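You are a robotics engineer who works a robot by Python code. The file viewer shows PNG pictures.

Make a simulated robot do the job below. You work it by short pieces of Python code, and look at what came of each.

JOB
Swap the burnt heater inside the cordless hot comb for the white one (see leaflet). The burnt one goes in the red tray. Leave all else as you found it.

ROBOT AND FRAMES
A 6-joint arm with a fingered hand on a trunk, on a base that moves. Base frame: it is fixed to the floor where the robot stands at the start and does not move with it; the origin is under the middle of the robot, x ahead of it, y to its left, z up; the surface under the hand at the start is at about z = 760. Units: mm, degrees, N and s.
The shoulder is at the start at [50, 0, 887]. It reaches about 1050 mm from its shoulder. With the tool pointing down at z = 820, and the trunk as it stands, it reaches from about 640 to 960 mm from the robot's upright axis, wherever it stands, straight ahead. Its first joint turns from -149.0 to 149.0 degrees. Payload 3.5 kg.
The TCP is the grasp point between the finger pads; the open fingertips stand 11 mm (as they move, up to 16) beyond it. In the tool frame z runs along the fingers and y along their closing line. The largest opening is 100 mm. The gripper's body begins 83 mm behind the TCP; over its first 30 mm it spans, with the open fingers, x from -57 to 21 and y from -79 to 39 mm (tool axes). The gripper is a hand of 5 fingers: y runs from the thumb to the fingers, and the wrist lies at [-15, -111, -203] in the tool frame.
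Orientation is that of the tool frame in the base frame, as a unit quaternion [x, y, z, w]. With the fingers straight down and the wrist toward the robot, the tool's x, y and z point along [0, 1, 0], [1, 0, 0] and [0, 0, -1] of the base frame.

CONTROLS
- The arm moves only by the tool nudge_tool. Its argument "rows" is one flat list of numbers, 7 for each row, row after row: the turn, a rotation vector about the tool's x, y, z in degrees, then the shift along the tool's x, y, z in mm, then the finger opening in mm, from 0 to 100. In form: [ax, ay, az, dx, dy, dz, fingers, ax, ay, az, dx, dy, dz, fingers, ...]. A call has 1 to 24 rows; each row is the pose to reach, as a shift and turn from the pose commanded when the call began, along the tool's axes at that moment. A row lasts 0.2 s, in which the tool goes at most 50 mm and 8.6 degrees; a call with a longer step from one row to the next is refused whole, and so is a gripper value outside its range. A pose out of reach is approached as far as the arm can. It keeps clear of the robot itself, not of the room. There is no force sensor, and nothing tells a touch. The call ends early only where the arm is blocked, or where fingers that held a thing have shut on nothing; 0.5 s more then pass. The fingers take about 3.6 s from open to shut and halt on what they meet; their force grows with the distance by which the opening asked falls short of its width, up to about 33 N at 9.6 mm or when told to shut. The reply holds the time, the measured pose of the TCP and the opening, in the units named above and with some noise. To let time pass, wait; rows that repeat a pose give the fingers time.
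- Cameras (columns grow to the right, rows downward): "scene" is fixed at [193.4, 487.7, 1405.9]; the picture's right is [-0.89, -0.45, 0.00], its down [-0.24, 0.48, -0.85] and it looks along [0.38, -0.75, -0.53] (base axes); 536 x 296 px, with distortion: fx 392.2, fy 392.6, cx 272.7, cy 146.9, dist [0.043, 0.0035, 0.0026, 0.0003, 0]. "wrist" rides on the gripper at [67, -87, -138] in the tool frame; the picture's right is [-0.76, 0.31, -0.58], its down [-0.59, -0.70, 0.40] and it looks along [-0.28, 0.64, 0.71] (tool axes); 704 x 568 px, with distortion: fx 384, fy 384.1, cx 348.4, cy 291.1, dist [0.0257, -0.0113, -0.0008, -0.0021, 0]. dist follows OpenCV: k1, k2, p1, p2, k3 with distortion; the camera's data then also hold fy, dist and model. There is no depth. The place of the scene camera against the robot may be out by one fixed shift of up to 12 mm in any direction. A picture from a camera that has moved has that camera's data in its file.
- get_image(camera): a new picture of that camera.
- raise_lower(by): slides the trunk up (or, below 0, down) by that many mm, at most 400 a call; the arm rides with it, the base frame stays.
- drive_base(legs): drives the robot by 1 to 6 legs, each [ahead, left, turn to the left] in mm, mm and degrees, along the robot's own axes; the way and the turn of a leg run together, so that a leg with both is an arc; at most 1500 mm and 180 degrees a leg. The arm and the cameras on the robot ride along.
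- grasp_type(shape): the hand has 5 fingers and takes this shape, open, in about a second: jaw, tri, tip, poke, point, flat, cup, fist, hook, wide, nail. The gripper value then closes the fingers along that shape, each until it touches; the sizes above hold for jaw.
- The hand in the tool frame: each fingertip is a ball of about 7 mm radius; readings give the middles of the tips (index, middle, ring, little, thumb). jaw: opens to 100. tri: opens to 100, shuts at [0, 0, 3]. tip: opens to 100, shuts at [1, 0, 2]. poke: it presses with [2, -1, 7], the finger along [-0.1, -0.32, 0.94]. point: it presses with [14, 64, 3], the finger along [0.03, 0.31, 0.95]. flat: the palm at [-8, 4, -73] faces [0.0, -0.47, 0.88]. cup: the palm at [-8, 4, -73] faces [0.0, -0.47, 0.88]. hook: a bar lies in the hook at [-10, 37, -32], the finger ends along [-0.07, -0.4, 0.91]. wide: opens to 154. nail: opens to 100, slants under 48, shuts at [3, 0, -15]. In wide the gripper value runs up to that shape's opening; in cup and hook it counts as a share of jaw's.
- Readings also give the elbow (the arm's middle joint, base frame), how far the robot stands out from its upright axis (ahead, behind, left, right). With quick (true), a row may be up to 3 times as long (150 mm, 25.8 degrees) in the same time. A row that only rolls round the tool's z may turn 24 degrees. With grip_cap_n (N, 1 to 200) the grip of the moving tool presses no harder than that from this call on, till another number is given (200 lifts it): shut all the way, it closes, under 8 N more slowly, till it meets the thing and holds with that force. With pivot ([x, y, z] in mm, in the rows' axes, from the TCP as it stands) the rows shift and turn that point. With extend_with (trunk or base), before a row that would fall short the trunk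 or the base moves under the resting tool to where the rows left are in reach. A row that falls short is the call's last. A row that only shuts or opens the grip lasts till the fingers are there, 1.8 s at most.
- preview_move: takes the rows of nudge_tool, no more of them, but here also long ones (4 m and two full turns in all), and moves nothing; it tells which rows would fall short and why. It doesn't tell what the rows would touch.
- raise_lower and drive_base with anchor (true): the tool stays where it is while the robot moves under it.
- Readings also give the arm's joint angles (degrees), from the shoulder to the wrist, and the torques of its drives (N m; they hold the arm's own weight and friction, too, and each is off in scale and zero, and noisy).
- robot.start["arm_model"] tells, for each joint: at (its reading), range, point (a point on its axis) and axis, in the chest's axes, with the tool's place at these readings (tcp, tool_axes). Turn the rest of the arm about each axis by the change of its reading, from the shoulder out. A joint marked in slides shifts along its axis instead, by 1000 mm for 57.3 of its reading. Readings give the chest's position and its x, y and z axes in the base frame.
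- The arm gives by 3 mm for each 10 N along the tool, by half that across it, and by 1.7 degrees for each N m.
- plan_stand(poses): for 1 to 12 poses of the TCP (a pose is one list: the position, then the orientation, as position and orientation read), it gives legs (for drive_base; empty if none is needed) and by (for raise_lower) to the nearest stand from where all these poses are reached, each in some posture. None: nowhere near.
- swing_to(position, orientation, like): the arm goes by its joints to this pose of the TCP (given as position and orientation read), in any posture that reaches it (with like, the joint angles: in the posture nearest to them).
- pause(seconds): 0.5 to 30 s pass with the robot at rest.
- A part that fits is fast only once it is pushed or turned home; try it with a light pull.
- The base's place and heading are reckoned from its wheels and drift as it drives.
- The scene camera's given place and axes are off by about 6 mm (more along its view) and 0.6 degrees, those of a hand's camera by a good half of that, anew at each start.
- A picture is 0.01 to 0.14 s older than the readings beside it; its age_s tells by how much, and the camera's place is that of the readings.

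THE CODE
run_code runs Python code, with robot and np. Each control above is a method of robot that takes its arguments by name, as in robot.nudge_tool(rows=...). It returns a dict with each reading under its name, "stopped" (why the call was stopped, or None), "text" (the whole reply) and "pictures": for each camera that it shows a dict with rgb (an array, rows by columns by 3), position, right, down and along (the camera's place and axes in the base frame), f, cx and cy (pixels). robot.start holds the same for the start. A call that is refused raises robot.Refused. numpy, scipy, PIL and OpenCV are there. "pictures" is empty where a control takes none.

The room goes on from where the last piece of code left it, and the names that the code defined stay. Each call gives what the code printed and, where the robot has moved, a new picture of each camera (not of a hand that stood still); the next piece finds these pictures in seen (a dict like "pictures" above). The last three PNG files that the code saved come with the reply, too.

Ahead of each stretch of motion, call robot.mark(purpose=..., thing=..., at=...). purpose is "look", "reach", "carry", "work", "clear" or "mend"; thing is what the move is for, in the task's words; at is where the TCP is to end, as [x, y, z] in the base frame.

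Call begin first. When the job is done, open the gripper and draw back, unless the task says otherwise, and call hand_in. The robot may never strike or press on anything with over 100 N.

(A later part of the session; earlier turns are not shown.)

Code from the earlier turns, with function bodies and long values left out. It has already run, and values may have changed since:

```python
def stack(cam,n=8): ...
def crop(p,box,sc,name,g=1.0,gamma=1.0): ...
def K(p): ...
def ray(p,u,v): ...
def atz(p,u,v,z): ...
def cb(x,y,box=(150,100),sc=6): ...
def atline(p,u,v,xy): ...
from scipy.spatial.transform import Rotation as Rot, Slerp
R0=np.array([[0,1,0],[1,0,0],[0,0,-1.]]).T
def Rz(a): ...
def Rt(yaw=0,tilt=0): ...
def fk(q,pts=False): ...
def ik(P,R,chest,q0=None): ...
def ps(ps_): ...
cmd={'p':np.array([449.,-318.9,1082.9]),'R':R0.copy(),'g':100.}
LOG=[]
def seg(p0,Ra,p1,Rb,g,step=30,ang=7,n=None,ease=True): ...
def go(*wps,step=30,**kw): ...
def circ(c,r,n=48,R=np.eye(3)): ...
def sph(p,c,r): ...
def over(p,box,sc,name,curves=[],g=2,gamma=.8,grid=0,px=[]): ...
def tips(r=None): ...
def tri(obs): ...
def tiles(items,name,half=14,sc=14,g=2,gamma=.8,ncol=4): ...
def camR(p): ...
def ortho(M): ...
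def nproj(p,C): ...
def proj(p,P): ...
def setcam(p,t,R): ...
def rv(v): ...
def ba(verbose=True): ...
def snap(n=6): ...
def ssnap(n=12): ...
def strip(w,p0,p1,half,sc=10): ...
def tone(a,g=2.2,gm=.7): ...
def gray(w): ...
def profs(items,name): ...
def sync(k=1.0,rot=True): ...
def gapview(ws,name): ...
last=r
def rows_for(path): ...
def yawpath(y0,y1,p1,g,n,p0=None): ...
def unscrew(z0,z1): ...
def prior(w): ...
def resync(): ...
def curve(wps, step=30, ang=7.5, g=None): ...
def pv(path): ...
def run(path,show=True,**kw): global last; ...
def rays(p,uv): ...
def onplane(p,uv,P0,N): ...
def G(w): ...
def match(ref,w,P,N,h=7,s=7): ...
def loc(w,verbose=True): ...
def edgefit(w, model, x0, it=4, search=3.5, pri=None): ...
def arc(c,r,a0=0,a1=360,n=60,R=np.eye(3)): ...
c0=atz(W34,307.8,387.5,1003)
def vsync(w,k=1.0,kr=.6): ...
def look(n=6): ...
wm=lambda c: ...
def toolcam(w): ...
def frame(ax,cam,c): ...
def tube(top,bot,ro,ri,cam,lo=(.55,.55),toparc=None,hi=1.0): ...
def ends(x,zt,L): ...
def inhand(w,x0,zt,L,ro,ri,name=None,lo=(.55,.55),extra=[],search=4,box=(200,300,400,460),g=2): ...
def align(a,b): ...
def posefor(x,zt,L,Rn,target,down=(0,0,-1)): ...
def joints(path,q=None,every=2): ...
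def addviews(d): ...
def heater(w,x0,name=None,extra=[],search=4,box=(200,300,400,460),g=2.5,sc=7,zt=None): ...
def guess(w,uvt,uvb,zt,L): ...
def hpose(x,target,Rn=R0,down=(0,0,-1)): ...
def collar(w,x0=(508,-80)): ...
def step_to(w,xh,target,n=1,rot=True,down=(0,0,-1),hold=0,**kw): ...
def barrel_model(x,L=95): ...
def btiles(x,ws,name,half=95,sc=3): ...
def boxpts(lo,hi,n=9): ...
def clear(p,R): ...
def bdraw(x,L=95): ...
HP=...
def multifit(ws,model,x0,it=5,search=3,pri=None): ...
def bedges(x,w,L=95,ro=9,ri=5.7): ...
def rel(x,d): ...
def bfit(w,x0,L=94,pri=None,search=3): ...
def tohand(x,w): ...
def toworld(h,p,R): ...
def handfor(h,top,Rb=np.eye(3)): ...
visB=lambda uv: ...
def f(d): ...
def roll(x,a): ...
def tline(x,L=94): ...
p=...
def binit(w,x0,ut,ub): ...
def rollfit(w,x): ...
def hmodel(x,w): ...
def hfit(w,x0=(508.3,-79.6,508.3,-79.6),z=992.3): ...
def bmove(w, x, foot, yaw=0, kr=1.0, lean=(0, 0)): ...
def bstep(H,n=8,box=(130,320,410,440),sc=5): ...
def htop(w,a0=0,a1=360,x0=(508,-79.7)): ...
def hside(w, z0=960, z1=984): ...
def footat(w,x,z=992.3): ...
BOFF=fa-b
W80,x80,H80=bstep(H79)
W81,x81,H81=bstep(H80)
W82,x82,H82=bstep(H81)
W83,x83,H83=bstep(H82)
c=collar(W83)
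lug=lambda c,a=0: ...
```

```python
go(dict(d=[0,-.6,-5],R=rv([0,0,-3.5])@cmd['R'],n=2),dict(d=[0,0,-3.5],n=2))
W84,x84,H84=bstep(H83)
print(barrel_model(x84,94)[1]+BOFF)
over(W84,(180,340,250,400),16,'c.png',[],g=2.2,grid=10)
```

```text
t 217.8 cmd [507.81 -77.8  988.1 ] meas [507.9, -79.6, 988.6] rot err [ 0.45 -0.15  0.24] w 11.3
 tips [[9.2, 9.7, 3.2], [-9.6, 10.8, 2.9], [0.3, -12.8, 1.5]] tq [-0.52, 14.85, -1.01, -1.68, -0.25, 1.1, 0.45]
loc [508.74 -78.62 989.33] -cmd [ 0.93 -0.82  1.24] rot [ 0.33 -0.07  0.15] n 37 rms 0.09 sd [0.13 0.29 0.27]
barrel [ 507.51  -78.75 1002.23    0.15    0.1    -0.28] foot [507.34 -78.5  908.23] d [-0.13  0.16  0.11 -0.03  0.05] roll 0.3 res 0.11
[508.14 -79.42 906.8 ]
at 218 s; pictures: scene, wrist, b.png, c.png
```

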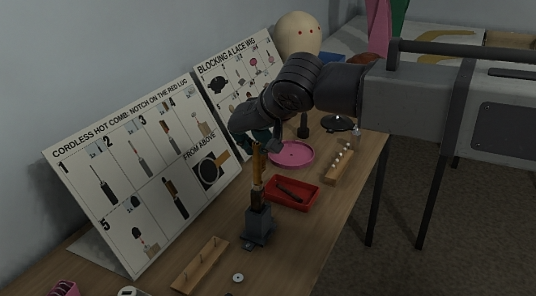

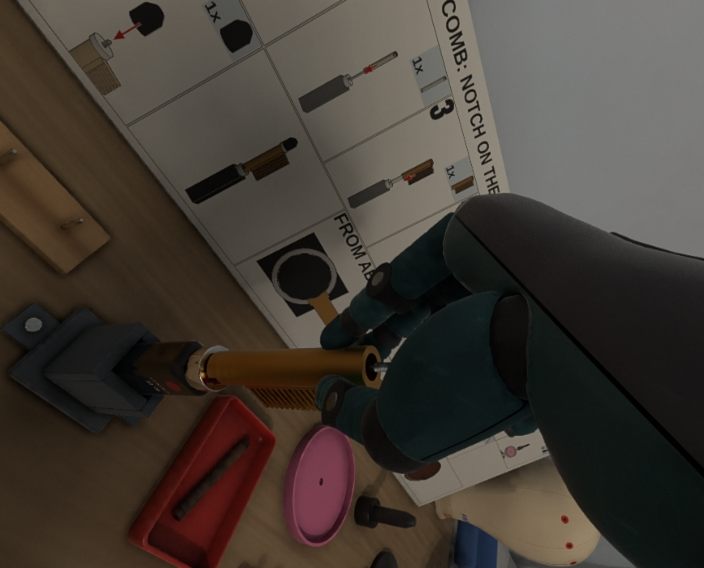

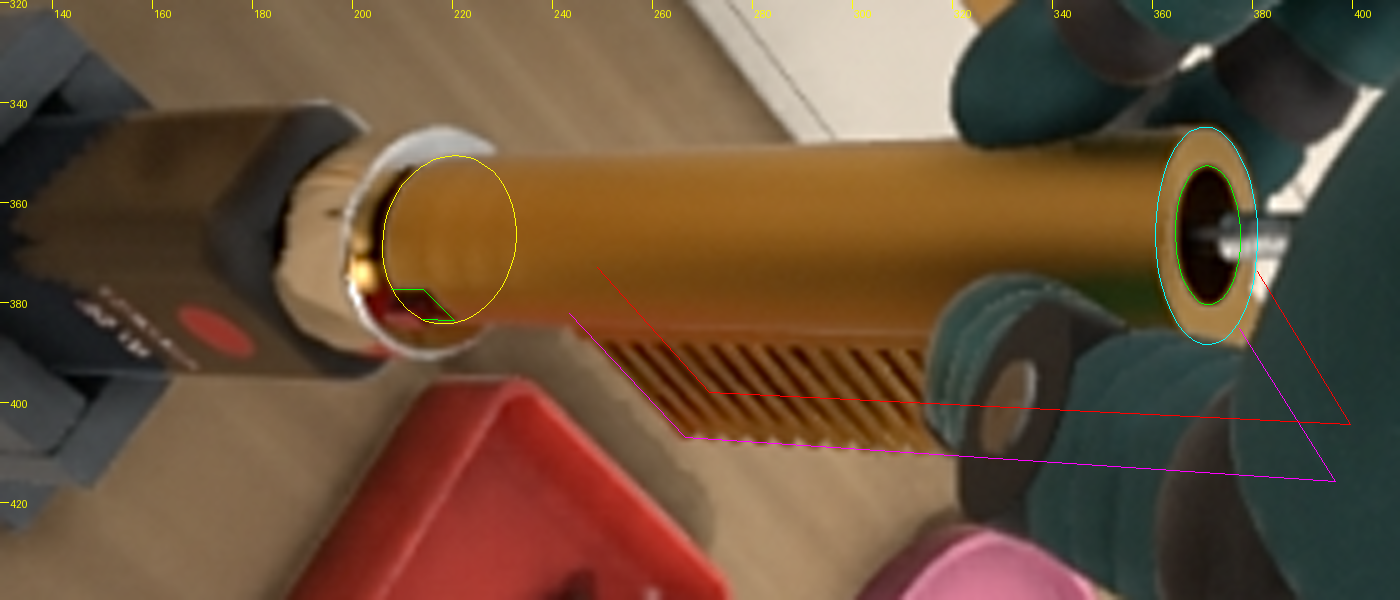

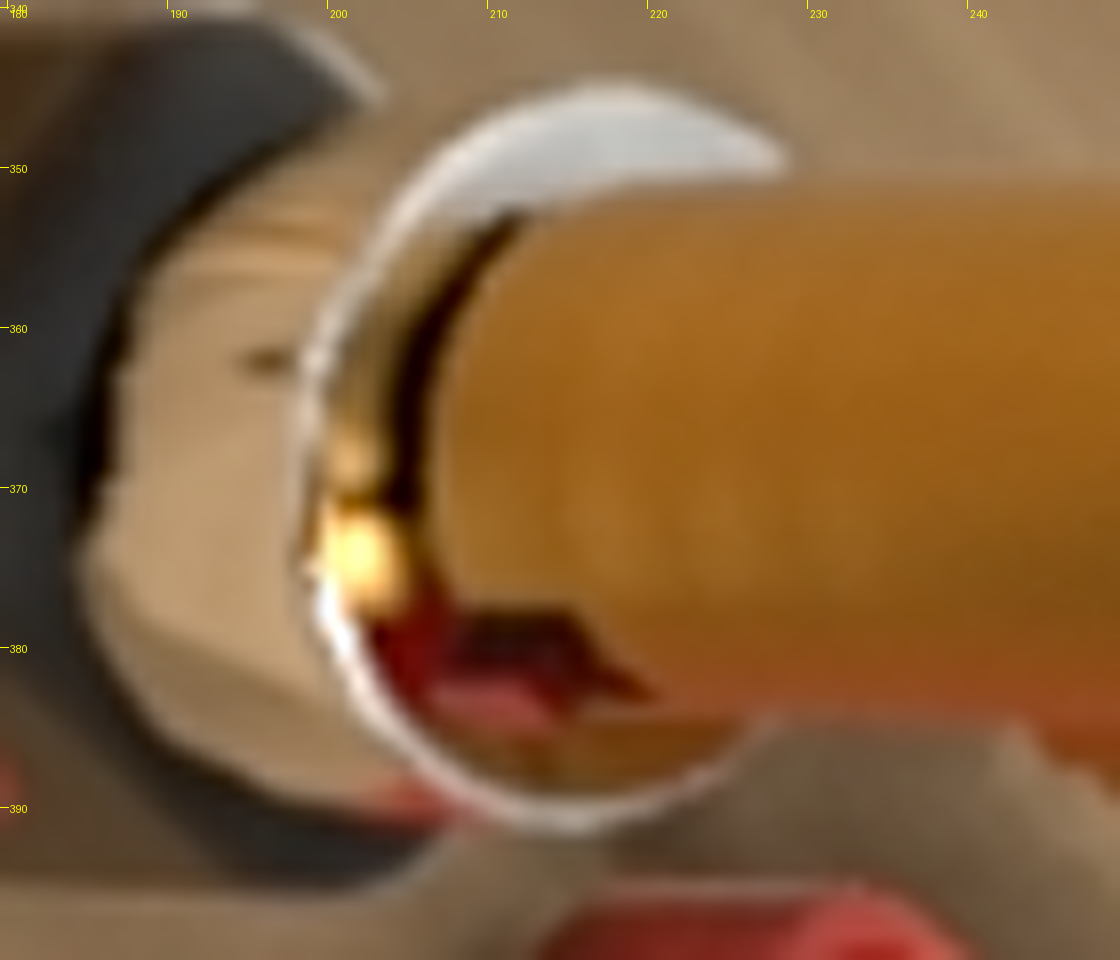

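```python
go(dict(d=[0,0,-4.0],n=3))
W85,x85,H85=bstep(H84)
print(barrel_model(x85,94)[1]+BOFF)
over(W85,(180,340,250,400),16,'c.png',[],g=2.2,grid=10)
```

```text
t 218.6 cmd [507.81 -77.8  984.1 ] meas [508.2, -78.6, 986.8] rot err [ 0.28 -0.18  0.16] w 11.4
 tips [[9.2, 9.7, 3.2], [-8.7, 10.1, 2.8], [0.3, -12.8, 1.5]] tq [-0.89, 11.41, -1.0, -1.52, -0.07, 0.55, 0.48]
loc [508.19 -77.74 987.15] -cmd [0.38 0.06 3.06] rot [ 0.29 -0.12  0.15] n 36 rms 0.09 sd [0.13 0.32 0.29]
barrel [ 506.87  -77.75 1000.51   -0.25   -0.19   -0.13] foot [507.17 -78.17 906.52] d [-0.1   0.14  0.5  -0.38 -0.25] roll 0.1 res 0.12
[507.97 -79.08 905.09]
at 219 s; pictures: scene, wrist, b.png, c.png
```

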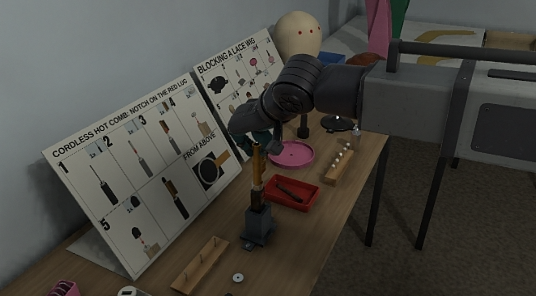

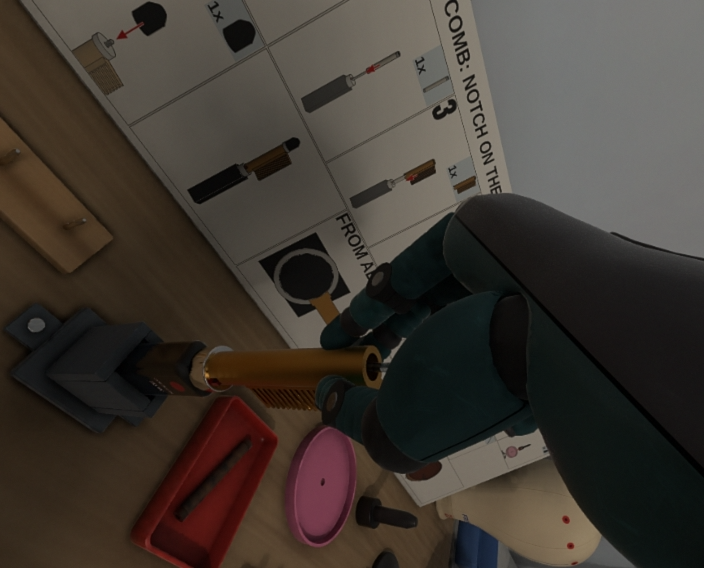

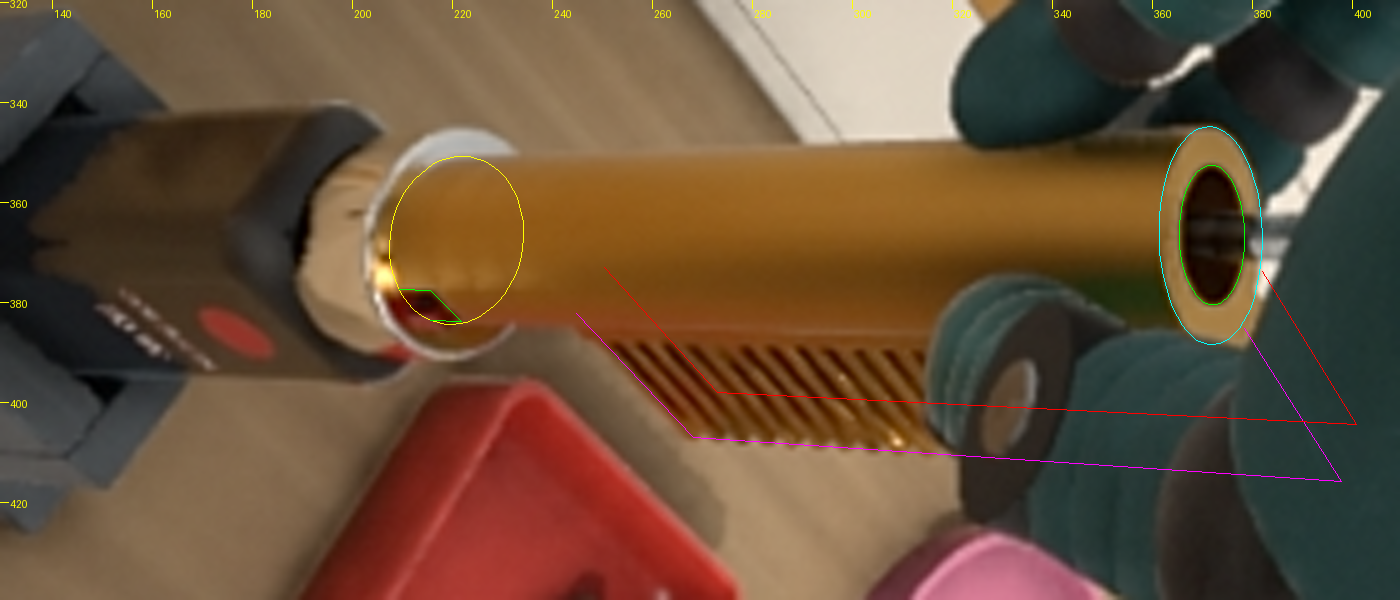

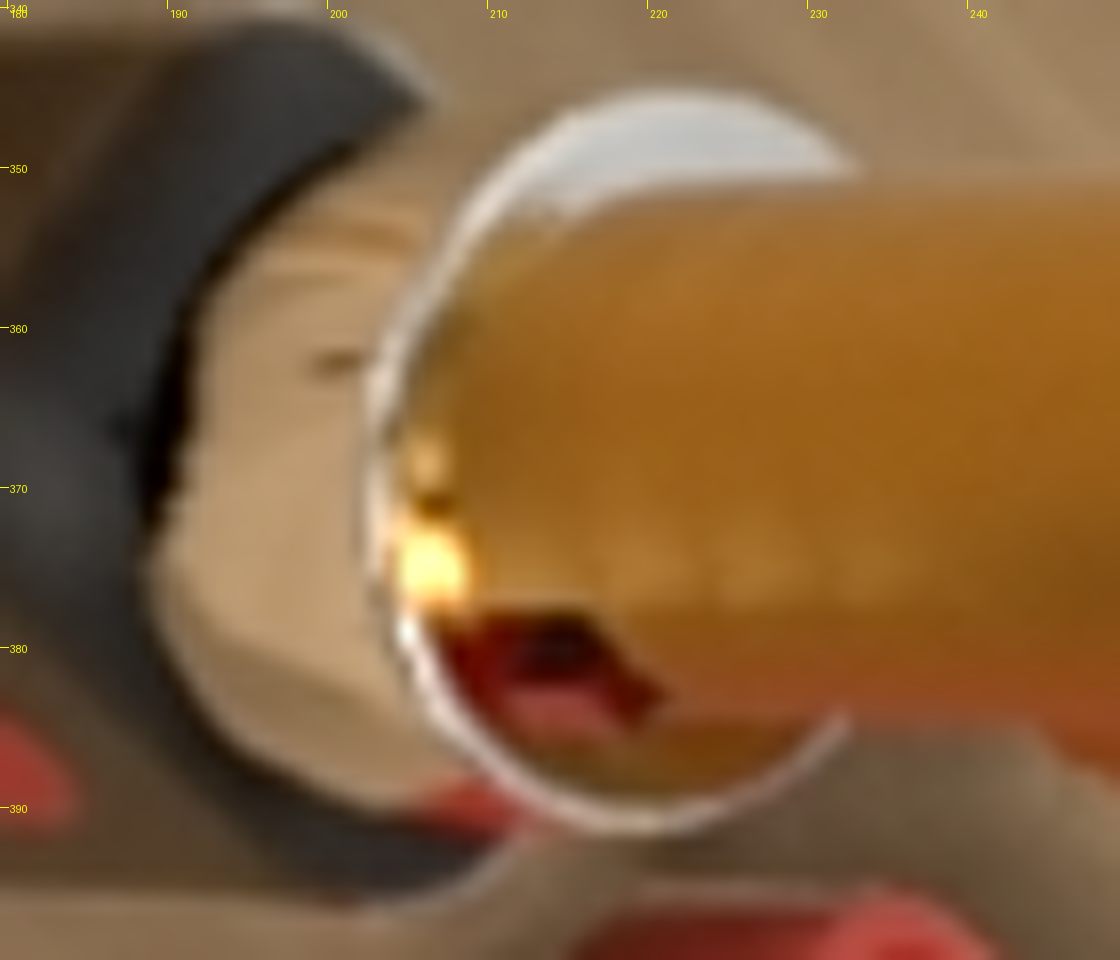

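```python
A=np.array([[r['fingertips'][i] for i in (0,1,4)] for _,_,r in LOG if 12.5<r['gripper_width']<17]); print(len(A),A.mean(0))
A=np.array([[r['fingertips'][i] for i in (0,1,4)] for _,_,r in LOG if 26<r['gripper_width']<33]); print(len(A),A.mean(0))
RW=rv([0,-1.8,0])@R0
print((RW@np.array([[8.5,13,3.1],[-8.5,13,3.4],[0,-15,2.3]]).T).T)
pa=cmd['p']+[0,0,1.8]; Ra=cmd['R']
save=dict(cmd); cmd['p']=pa
sl=Slerp([0,1],Rot.from_matrix([Ra,RW]))
path=curve([(pa+[0,22,16],Ra),([500,0,985],sl(.3).as_matrix()),([487,42,900],sl(.8).as_matrix()),([483,51.8,820],RW),([483,51.8,790],RW)],step=26,g=32)
cmd.update(save)
print([clear(q,R) for q,R,g in path])
```

```text
19 [[  8.67  12.77   3.1 ]
 [ -9.02  12.25   3.52]
 [  0.29 -14.45   2.45]]
11 [[  9.01  22.8    4.23]
 [ -8.45  22.43   4.1 ]
 [ -0.46 -23.15   3.06]]
[[ 13.09   8.5   -2.69]
 [ 13.1   -8.5   -2.99]
 [-14.92   0.    -2.77]]
[(np.float64(0.0), np.float64(68.3)), (np.float64(18.9), np.float64(77.2)), (np.float64(36.5), np.float64(85.1)), (np.float64(41.2), np.float64(87.7)), (np.float64(49.8), np.float64(85.7)), (np.float64(58.4), np.float64(83.2)), (np.float64(64.2), np.float64(82.3)), (np.float64(56.8), np.float64(83.6)), (np.float64(55.8), np.float64(85.4)), (np.float64(57.0), np.float64(79.2)), (np.float64(53.5), np.float64(71.7)), (np.float64(53.5), np.float64(70.2))]
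at 219 s; pictures: none, as the robot has not moved
```

```python
print(HP.shape,HP.min(0),HP.max(0))
q,R,g=path[0]; P=q+HP@R.T; h=np.linalg.norm(P[:,:2]-[508.3,-79.6],axis=1); d=np.hypot(np.maximum(h-5.4,0),np.maximum(P[:,2]-1013,0)); print(HP[d<1][:10])
T=np.array([[9,23,4],[-8.5,22.5,4],[-24,-17.3,-41],[-33.4,-16.2,-49.5],[0,-23,3]])
for q,R,g in [(pa,Ra,0)]+path[:3]: print((q+T@R.T-[508.3,-79.6,0]).round().tolist())
```

```text
(2916, 3) [ -58.  -79. -113.] [24. 45. 11.]
[[-18.     0.     0.75]
 [-18.     0.     5.88]
 [-18.     0.    11.  ]
 [-13.5    0.    11.  ]]
[[22.0, 9.0, 978.0], [22.0, -7.0, 986.0], [-18.0, -3.0, 1033.0], [-16.0, -7.0, 1045.0], [-23.0, -0.0, 983.0]]
[[22.0, 29.0, 994.0], [22.0, 13.0, 1002.0], [-18.0, 17.0, 1049.0], [-16.0, 12.0, 1061.0], [-23.0, 19.0, 999.0]]
[[21.0, 53.0, 992.0], [21.0, 37.0, 999.0], [-20.0, 38.0, 1046.0], [-18.0, 33.0, 1057.0], [-25.0, 43.0, 996.0]]
[[17.0, 78.0, 984.0], [17.0, 61.0, 990.0], [-24.0, 60.0, 1037.0], [-23.0, 55.0, 1048.0], [-29.0, 68.0, 987.0]]
at 219 s; pictures: none, as the robot has not moved
```

```python
robot.mark(purpose='clear',thing='comb barrel',at=[float(v) for v in pa+[0,22,16]])
go(dict(p=pa,g=20,n=1),dict(g=32,n=1))
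print(last['gripper_width'])
assert last['gripper_width']>26
robot.mark(purpose='reach',thing='washer',at=[483,51.8,770])
run(path)
W86=look(8)
xw,e=multifit([W86],lambda x,w:[arc([x[0],x[1],766.4],x[2],0,360,50)],[483,51.8,10.5]); print(xw,e)
u,v=proj(W86,np.array([483,51.8,766.3]))[0].astype(int)
over(W86,(u-60,v-60,u+100,v+80),7,'b.png',wm([xw[0],xw[1],766.4]),g=2,grid=20)
```

```text
t 220.3 cmd [507.81 -77.8  985.9 ] meas [507.1, -77.0, 985.4] rot err [ 0.28 -0.18  0.16] w 34.2
 tips [[8.5, 23.3, 4.2], [-7.9, 22.8, 3.1], [0.7, -23.7, 3.3]] tq [-0.61, 14.34, -1.07, -1.43, -0.14, 0.94, 0.45]
34.2
t 223.2 cmd [483.   51.8 790. ] meas [480.8, 52.8, 790.7] rot err [0.08 0.1  0.  ] w 34.2
 tips [[8.5, 23.3, 4.2], [-7.9, 22.8, 3.1], [0.7, -23.7, 3.3]] tq [-0.53, 13.87, -1.13, -8.77, 0.01, 0.94, 0.46]
loc [481.44  51.32 790.8 ] -cmd [-1.56 -0.48  0.8 ] rot [ 0.12  0.   -0.05] n 13 rms 0.11 sd [0.42 0.29 0.46]
[482.93  51.28  10.44] 0.12139420132613407
at 223 s; pictures: scene, wrist, b.png
```

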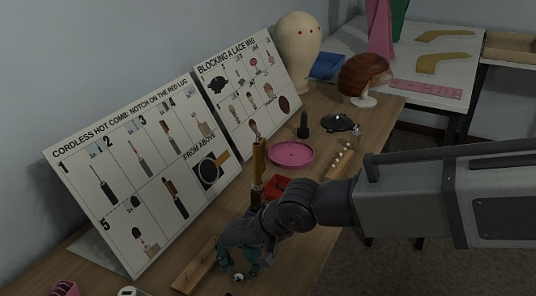

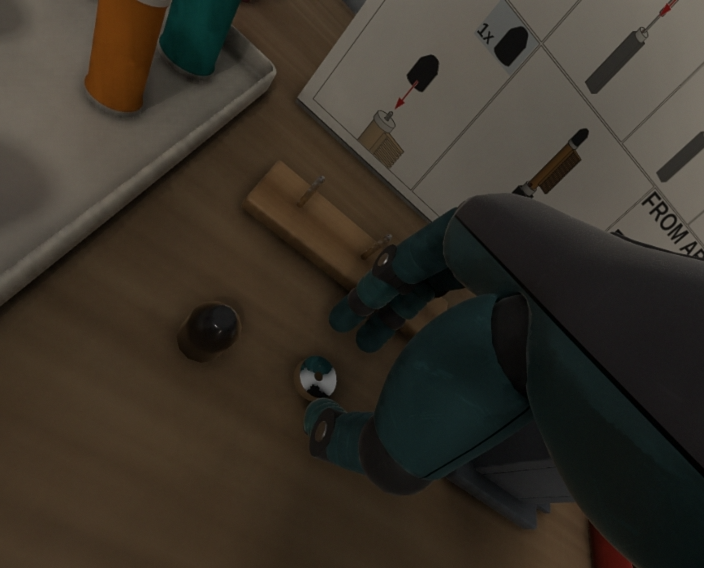

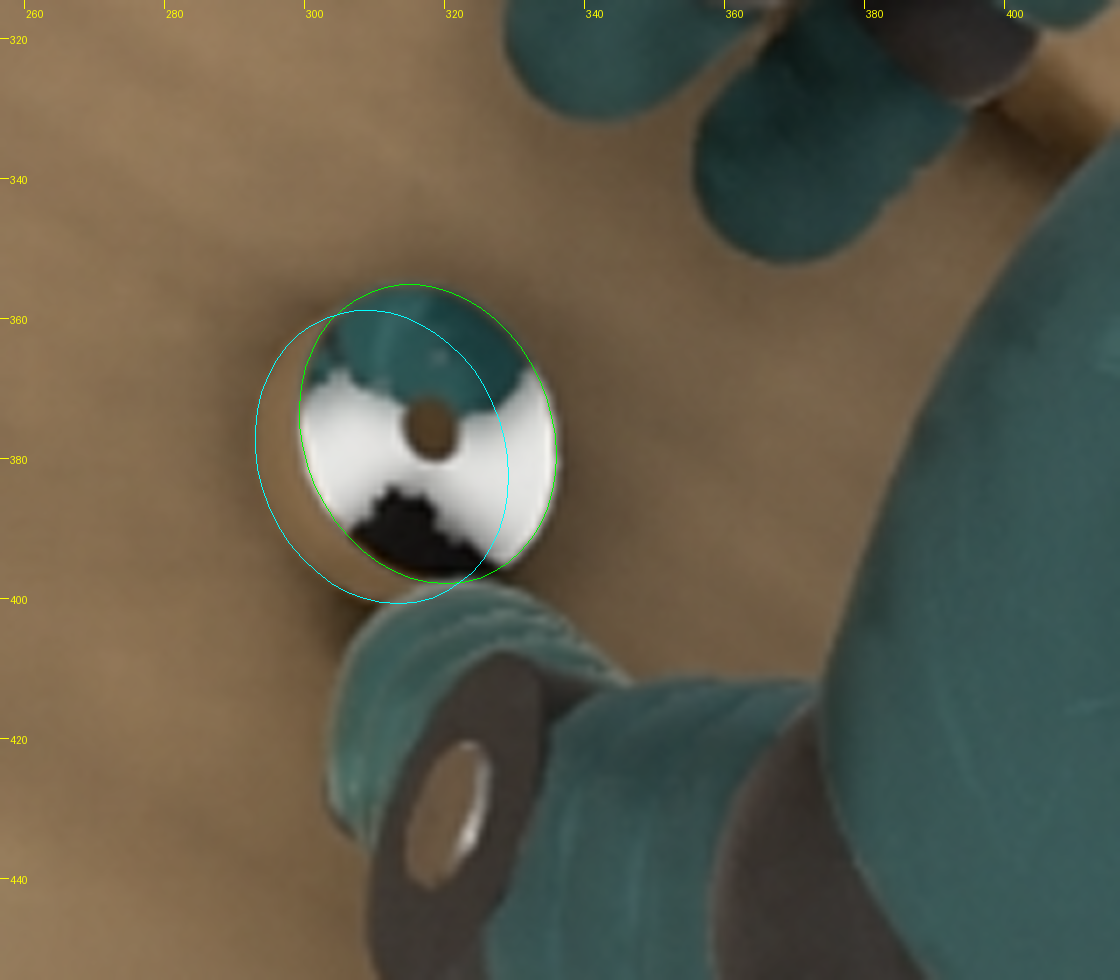

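```python
go(dict(d=[1.1,-.1,-19.8],g=28,n=4))
W87=look(8)
xw,e=multifit([W87],lambda x,w:[arc([x[0],x[1],766.4],10.5,-90,100,40),arc([x[0],x[1],766.4],2.3)],[483,51.4]); print(xw,e)
over(W87,(290,300,400,420),8,'b.png',wm([xw[0],xw[1],766.4]),g=2,grid=20)
```

```text
t 224.4 cmd [484.1  51.7 770.2] meas [483.6, 52.6, 772.7] rot err [0.08 0.1  0.  ] w 28.2
 tips [[7.1, 21.2, 3.9], [-9.0, 21.7, 4.1], [0.1, -21.8, 3.6]] tq [-0.05, 11.81, -1.03, -7.76, 0.09, 0.54, 0.35]
loc [483.57  52.68 772.66] -cmd [-0.53  0.98  2.46] rot [ 0.14 -0.06  0.01] n 13 rms 0.12 sd [0.41 0.28 0.47]
[482.7   51.34] 0.17669317394082135
at 224 s; pictures: scene, wrist, b.png
```

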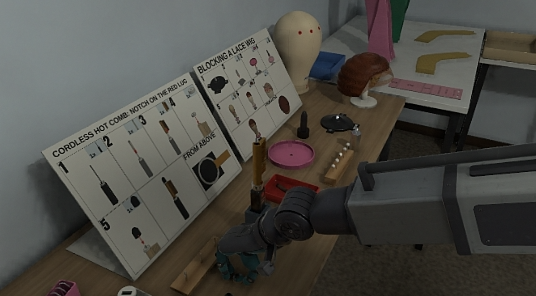

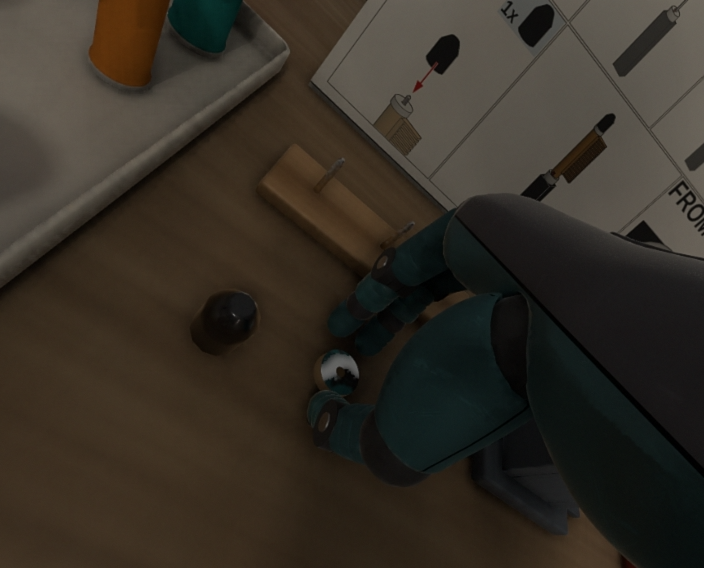

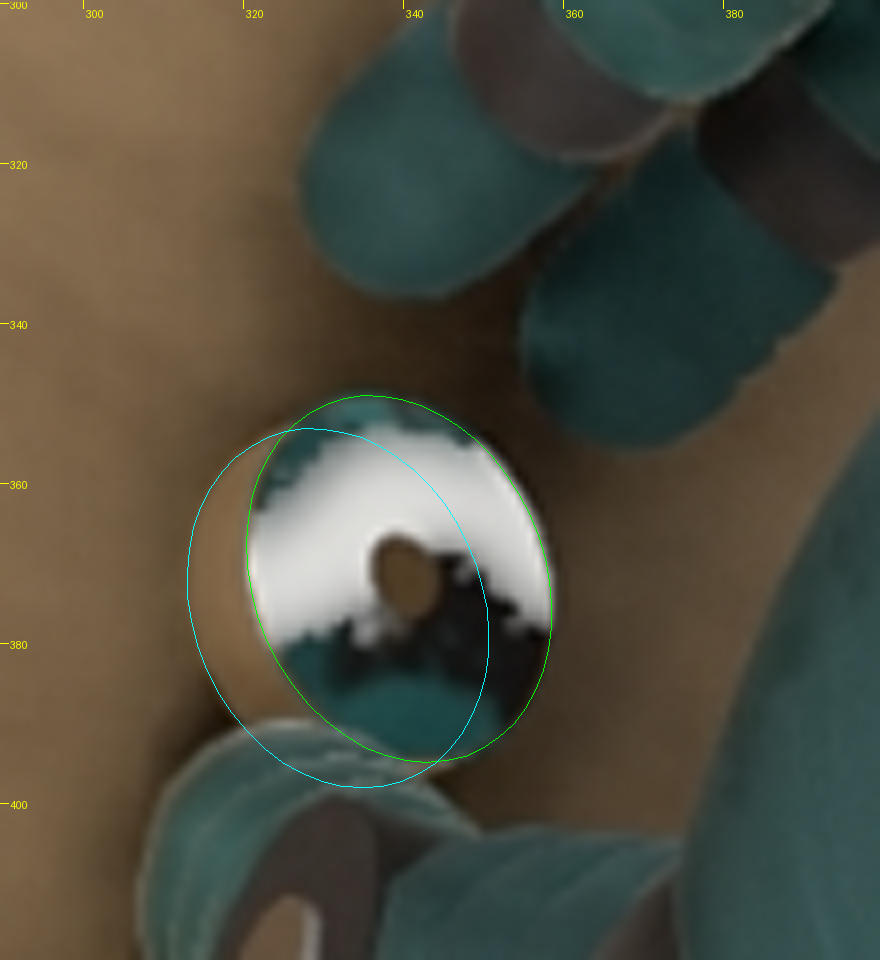

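```python
go(dict(d=[-.7,-.5,.4],g=0,n=1),dict(g=0,n=2),grip_cap_n=8)
W88=look(8)
xw,e=multifit([W88],lambda x,w:[arc([x[0],x[1],766.4],10.5,-90,100,40),arc([x[0],x[1],766.4],2.3)],[483,51.4]); print(xw,e)
over(W88,(290,300,400,420),8,'b.png',wm([xw[0],xw[1],766.4]),g=2,grid=20)
```

```text
t 227.1 cmd [483.4  51.2 770.6] meas [483.4, 52.1, 772.2] rot err [ 0.08 -0.06  0.  ] w 14.7
 tips [[9.7, 11.4, 2.9], [-7.9, 10.2, 2.5], [0.8, -15.6, 1.7]] tq [-0.56, 11.35, -1.02, -7.36, 0.07, 0.69, 0.43]
loc [483.41  52.2  772.13] -cmd [0.01 1.   1.53] rot [ 0.1  -0.11  0.01] n 13 rms 0.13 sd [0.4  0.28 0.44]
[481.93  53.36] 0.19941267901966792
at 227 s; pictures: scene, wrist, b.png
```

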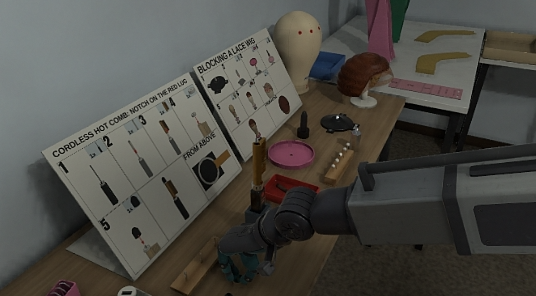

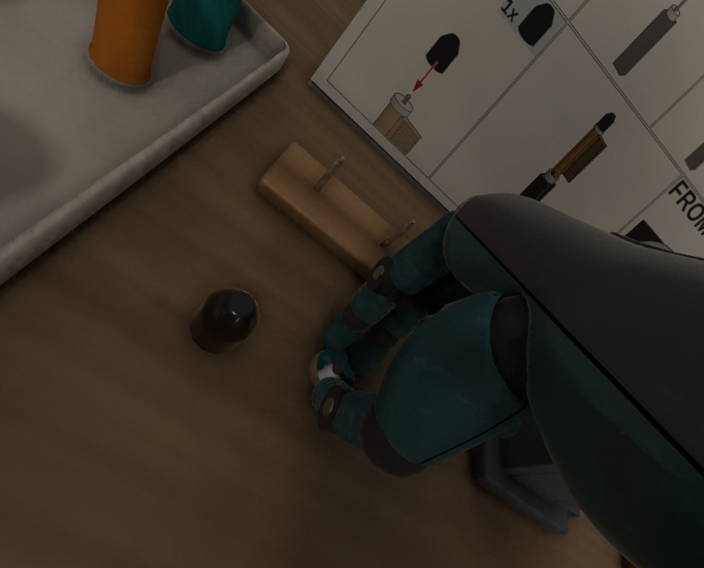

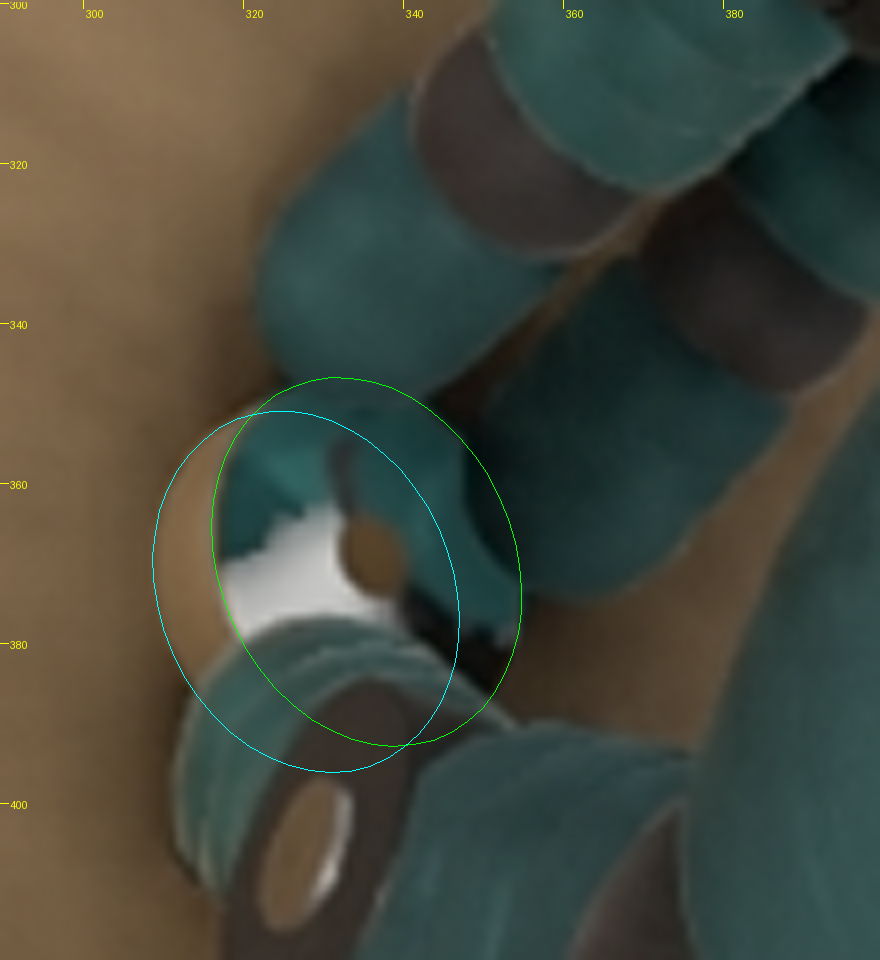

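```python
robot.mark(purpose='carry',thing='washer',at=[509.5,-80.5,1011])
go(dict(d=[0,0,11],n=3))
W89=look(8)
p,R=W88['tool']; cw=R.T@(np.r_[xw,766.4]-p); nw=R.T@[0,0,1]; print(cw,nw)
p,R=W89['tool']
over(W89,(290,300,400,420),8,'b.png',wm(p+R@cw)+[arc(p+R@cw,2.3)],g=2,grid=20)
```

```text
EXTRA {'stopped in row 3': 'the held thing left the tool; the commanded pose is now the measured one'}
STOPPED t: 228.3
position: [483.4, 51.4, 780.9]
orientation: [0.707, 0.707, 0.011, 0.01]
gripper_width: 1.5
shape: tri
fingertips: [[9.7, 11.4, 2.9], [-9.3, 3.8, 2.6], [-23.5, -16.0, -40.7], [-34.1, -14.7, -49.4], [0.2, -8.6, 2.7]]
joint angles: [-3.7, 67.0, 0.0, 6.0, -4.7, -28.4, 7.1]
joint torques: [-0.38, 13.55, -1.04, -8.84, 0.08, 1.03, 0.44]
elbow: [274.6, 30.3, 1019.8]
joints allow a turn about the tool's z of: [160.0, -170.0]
trunk travel left (down, up): [-704.0, 6.0]
robot x, y, heading: [-219.7, 1.2, 0.2]
stands out: [745.0, 322.0, 310.0, 310.0]
chest position: [-221.3, 0.6, 1208.2]
chest axes: [[1.0, -0.0001, 0.0006], [0.0001, 1.0, -0.0007], [-0.0006, 0.0007, 1.0]]
stopped in row 3: the held thing left the tool; the commanded pose is now the measured one
resync [483.25  51.19 781.14] [ 0.1  -1.82 -0.03]
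Traceback (most recent call last):
  File "code113", line 2, in <module>
    go(dict(d=[0,0,11],n=3))
    ~~^^^^^^^^^^^^^^^^^^^^^^
  File "code7", line 40, in go
    return run(path,**kw)
  File "code43", line 12, in run
    print('STOPPED',r['text']); resync(); raise RuntimeError('move ended short')
                                          ^^^^^^^^^^^^^^^^^^^^^^^^^^^^^^^^^^^^^^
RuntimeError: move ended short
at 228 s; pictures: scene, wrist
```

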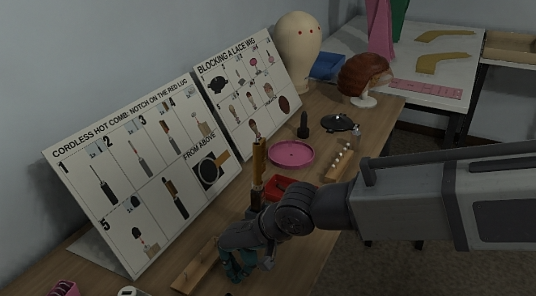

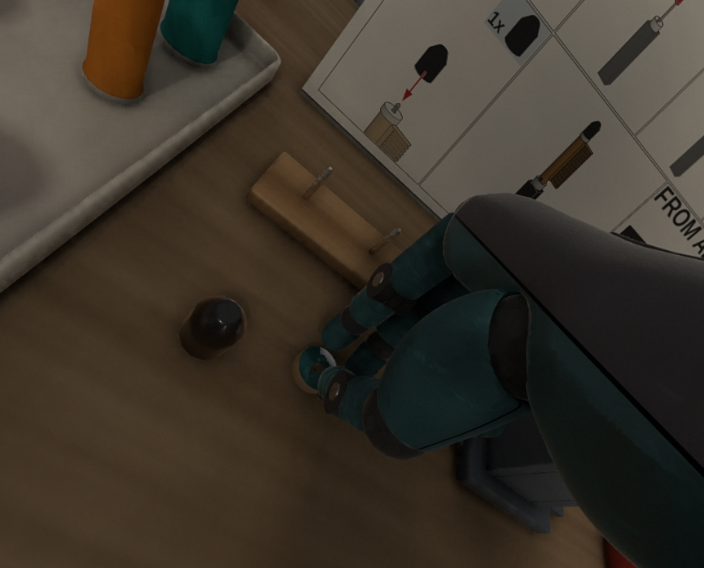

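```python
W89=look(8)
c0=atz(W89,(318,368.5),766.4); print(c0)
xw,e=multifit([W89],lambda x,w:[arc([x[0],x[1],766.4],10.5,-30,150,40)],c0[:2]); print(xw,e)
for uv in ((249,200),(300,240),(350,280)): print(atz(W89,uv,760.3))
for uv in ((374,251),(318,188)): print(atz(W89,uv,771))
over(W89,(270,300,400,420),8,'b.png',wm([xw[0],xw[1],766.4]),g=2,grid=20)
```

```text
loc [483.61  50.91 781.74] -cmd [ 0.36 -0.28  0.6 ] rot [ 0.01 -0.04  0.03] n 12 rms 0.10 sd [0.43 0.29 0.49]
Traceback (most recent call last):
  File "code114", line 2, in <module>
    c0=atz(W89,(318,368.5),766.4); print(c0)
TypeError: atz() missing 1 required positional argument: 'z'
at 228 s; pictures: none, as the robot has not moved
```

```python
c0=atz(W89,318,368.5,766.4); print(c0)
xw,e=multifit([W89],lambda x,w:[arc([x[0],x[1],766.4],10.5,-30,150,40)],c0[:2]); print(xw,e)
for uv in ((247,207),(300,248),(350,284)): print(atz(W89,*uv,760.3))
for uv in ((374,251),(310,198)): print(atz(W89,*uv,771))
over(W89,(270,300,400,420),8,'b.png',wm([xw[0],xw[1],766.4]),g=2,grid=20)
```

```text
[483.06  56.29 766.4 ]
[483.59  56.36] 0.0937136606425562
[543.14 126.04 760.3 ]
[543.35  91.2  760.3 ]
[545.3  55.4 760.3]
[569.51  53.59 771.  ]
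[569.09 102.75 771.  ]
at 228 s; pictures: b.png
```

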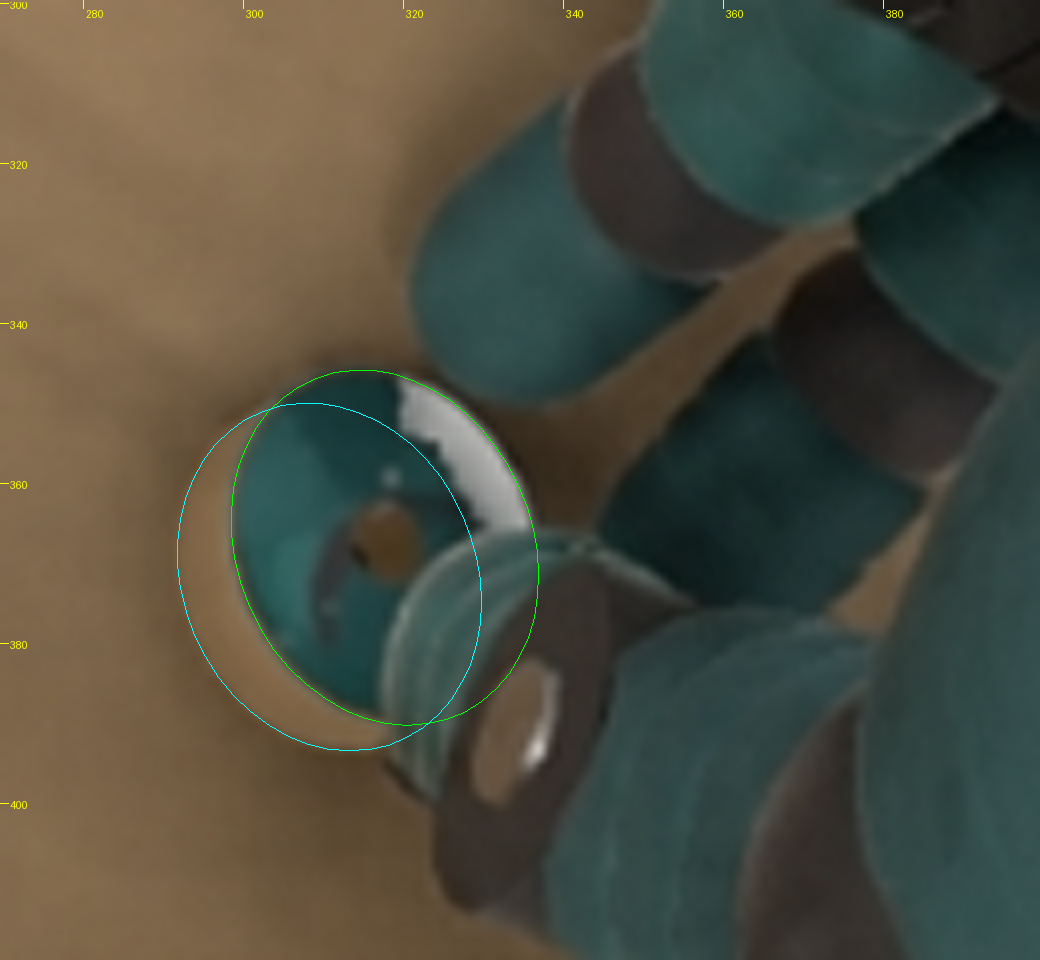

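```python
WASH=xw.copy()
robot.mark(purpose='mend',thing='washer',at=[483.6,53.4,760])
go(dict(p=[482.5,53.4,795],R=R0,g=30,n=2))
r=robot.grasp_type(shape='nail'); print(r['fingertips'],r['gripper_width'])
go(dict(g=31,n=2))
print(last['fingertips'])
W90=look(8)
over(W90,(240,260,440,460),5,'b.png',wm([WASH[0],WASH[1],766.4]),g=2,grid=20)
```

```text
t 229.2 cmd [482.5  53.4 795. ] meas [483.3, 54.0, 795.0] rot err [-0.16 -0.16  0.  ] w 28.6
 tips [[9.3, 21.6, 3.8], [-8.2, 21.4, 4.0], [1.2, -23.4, 2.8]] tq [-0.39, 13.82, -1.07, -8.18, 0.04, 0.94, 0.45]
[[1.1, 55.7, -1.3], [-9.2, -9.9, -26.9], [-23.5, -16.0, -40.7], [-34.1, -14.7, -49.4], [-0.1, -57.3, 3.1]] 99.6
t 232.3 cmd [482.5  53.4 795. ] meas [483.4, 53.8, 794.9] rot err [-0.16 -0.16  0.  ] w 31.1
 tips [[2.3, 21.8, -14.0], [-7.9, -12.0, -32.1], [2.4, -23.0, -15.8]] tq [-0.4, 13.73, -1.07, -8.41, 0.08, 0.99, 0.42]
[[2.3, 21.8, -14.0], [-7.9, -12.0, -32.1], [-24.5, -16.8, -40.9], [-32.9, -16.0, -48.9], [2.4, -23.0, -15.8]]
loc [482.46  53.21 795.85] -cmd [-0.04 -0.19  0.85] rot [-0.13 -0.1   0.01] n 13 rms 0.09 sd [0.4  0.28 0.46]
at 232 s; pictures: scene, wrist, b.png
```

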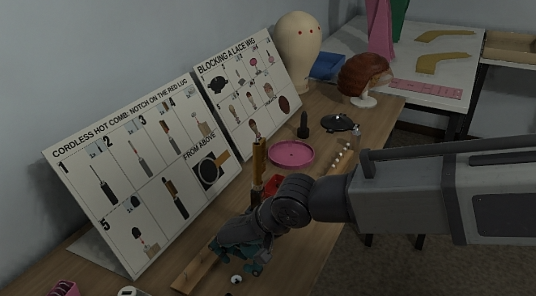

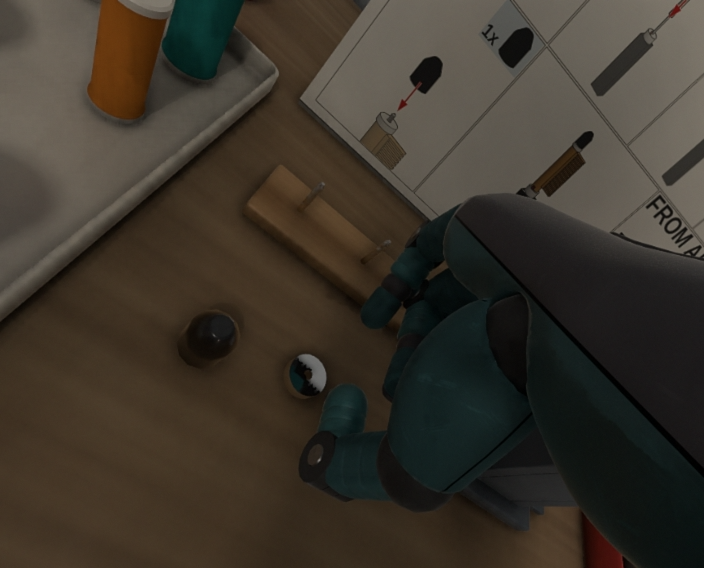

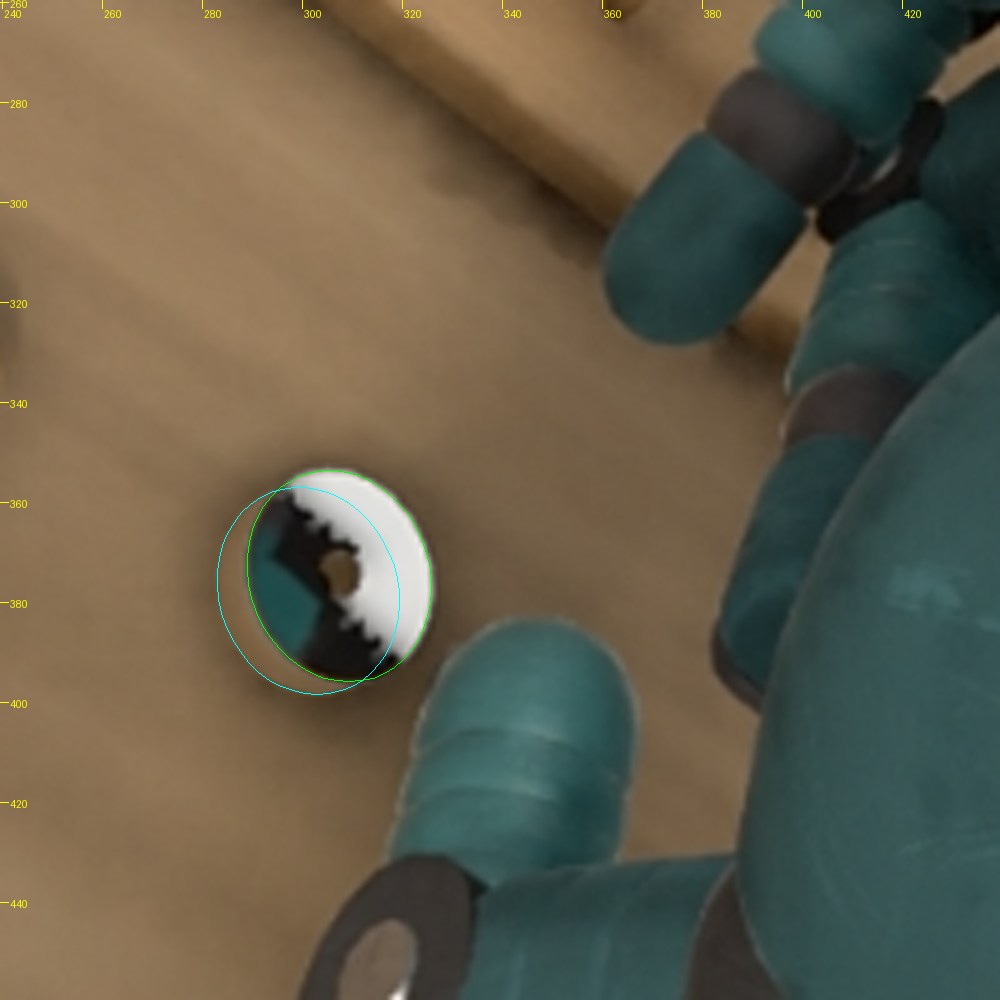

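```python
p,R=W90['tool']
mid=np.array([2.5,-.4,-15]); tgt=np.r_[WASH,760.5+8+4]-R@mid; print(tgt)
go(dict(d=tgt-p,n=4))
W91=look(8); p,R=W91['tool']
xw,e=multifit([W91],lambda x,w:[arc([x[0],x[1],766.4],10.5,-100,120,40)],WASH); print(xw,e,p+R@mid)
def ball(w,c,r): 
    F=frame(c-w['position'],c+[1,2,3],c); return arc(c,r,0,360,40,F)
over(W91,(300,280,420,440),7,'b.png',wm([xw[0],xw[1],766.4])+[ball(W91,p+R@np.array(last['fingertips'][i]),7) for i in (0,4)],g=2,grid=20)
```

```text
[484.02  53.82 757.51]
t 233.6 cmd [484.06  54.01 756.65] meas [483.2, 53.5, 755.6] rot err [-0.16 -0.16  0.  ] w 31.1
 tips [[2.3, 21.8, -14.0], [-9.3, -12.3, -32.7], [2.4, -23.0, -15.8]] tq [-1.17, 13.94, -1.04, -9.7, 0.06, 0.95, 0.46]
loc [484.26  52.75 755.33] -cmd [ 0.21 -1.26 -1.32] rot [-0.1  -0.14  0.06] n 7 rms 0.15 sd [0.46 0.43 0.47]
[483.32  56.43] 0.09756992372263104 [483.82  55.28 770.33]
at 234 s; pictures: scene, wrist, b.png
```

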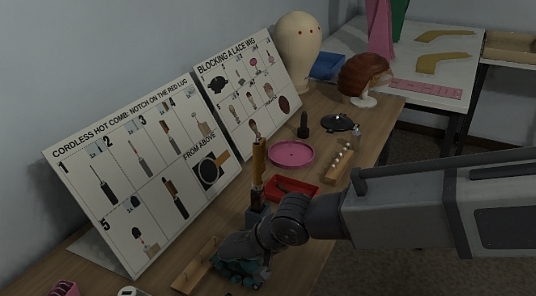

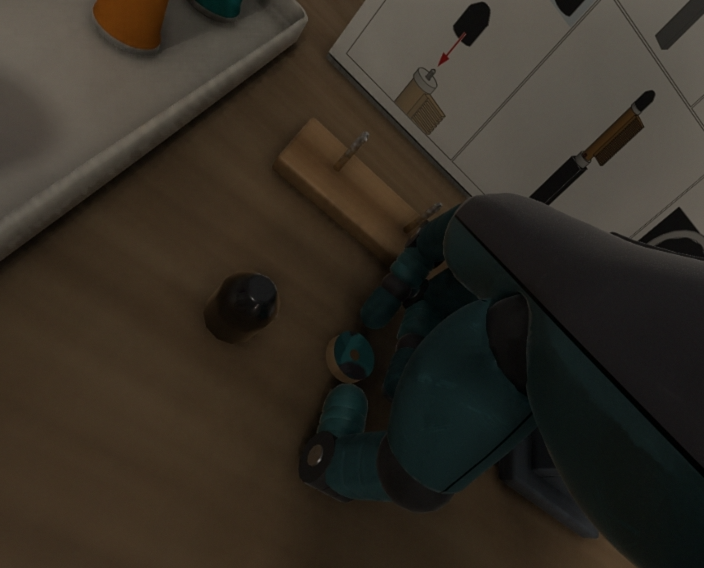

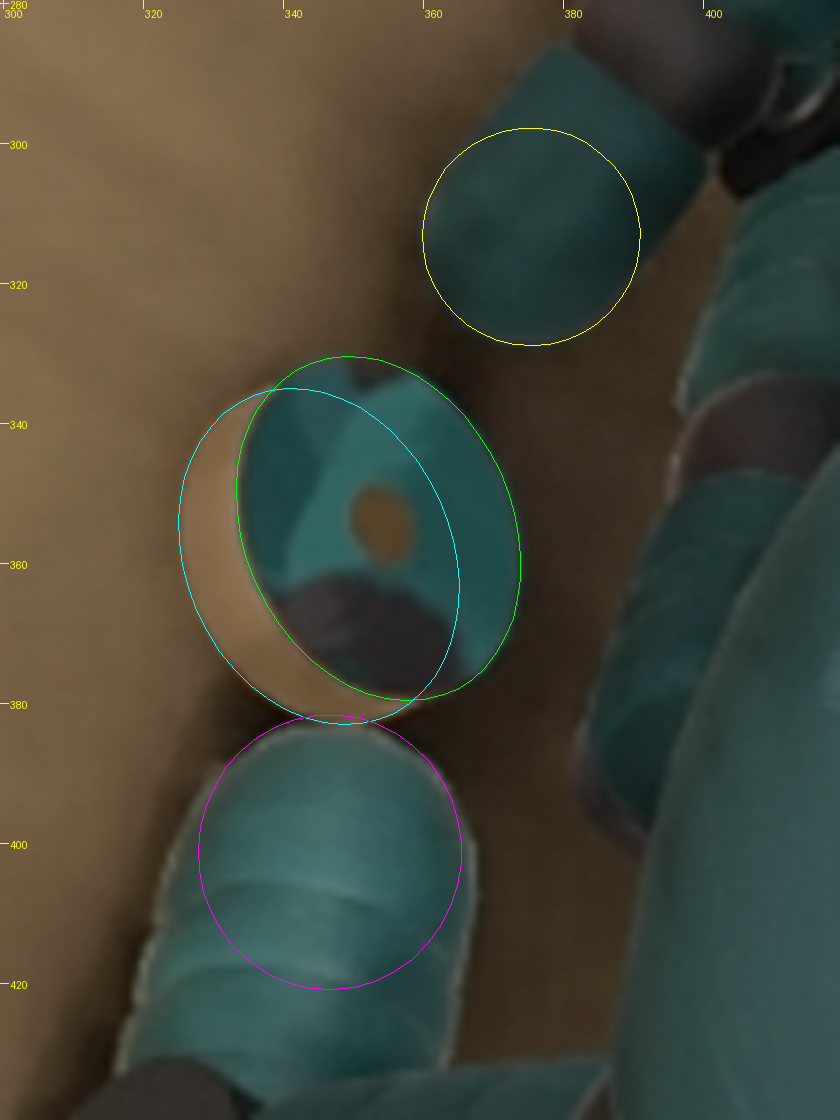

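```python
go(dict(d=[-.6,1.0,-1],n=1),dict(d=[0,0,-2.6],n=2))
W92=look(8); p,R=W92['tool']
xw,e=multifit([W92],lambda x,w:[arc([x[0],x[1],766.4],10.5,-100,120,40)],WASH); print(xw,e,p+R@mid)
```

```text
t 234.4 cmd [483.46  55.01 753.05] meas [482.9, 55.0, 753.8] rot err [-0.24 -0.24  0.  ] w 31.5
 tips [[2.7, 21.5, -14.9], [-9.3, -12.3, -32.7], [2.4, -23.0, -15.8]] tq [0.52, 11.41, -0.86, -9.0, 0.07, 0.47, 0.33]
loc [483.22  54.33 753.92] -cmd [-0.24 -0.68  0.86] rot [-0.1  -0.27  0.12] n 7 rms 0.17 sd [0.48 0.43 0.49]
[483.1   56.39] 0.12158213251095905 [482.74  56.86 768.91]
at 234 s; pictures: scene, wrist
```

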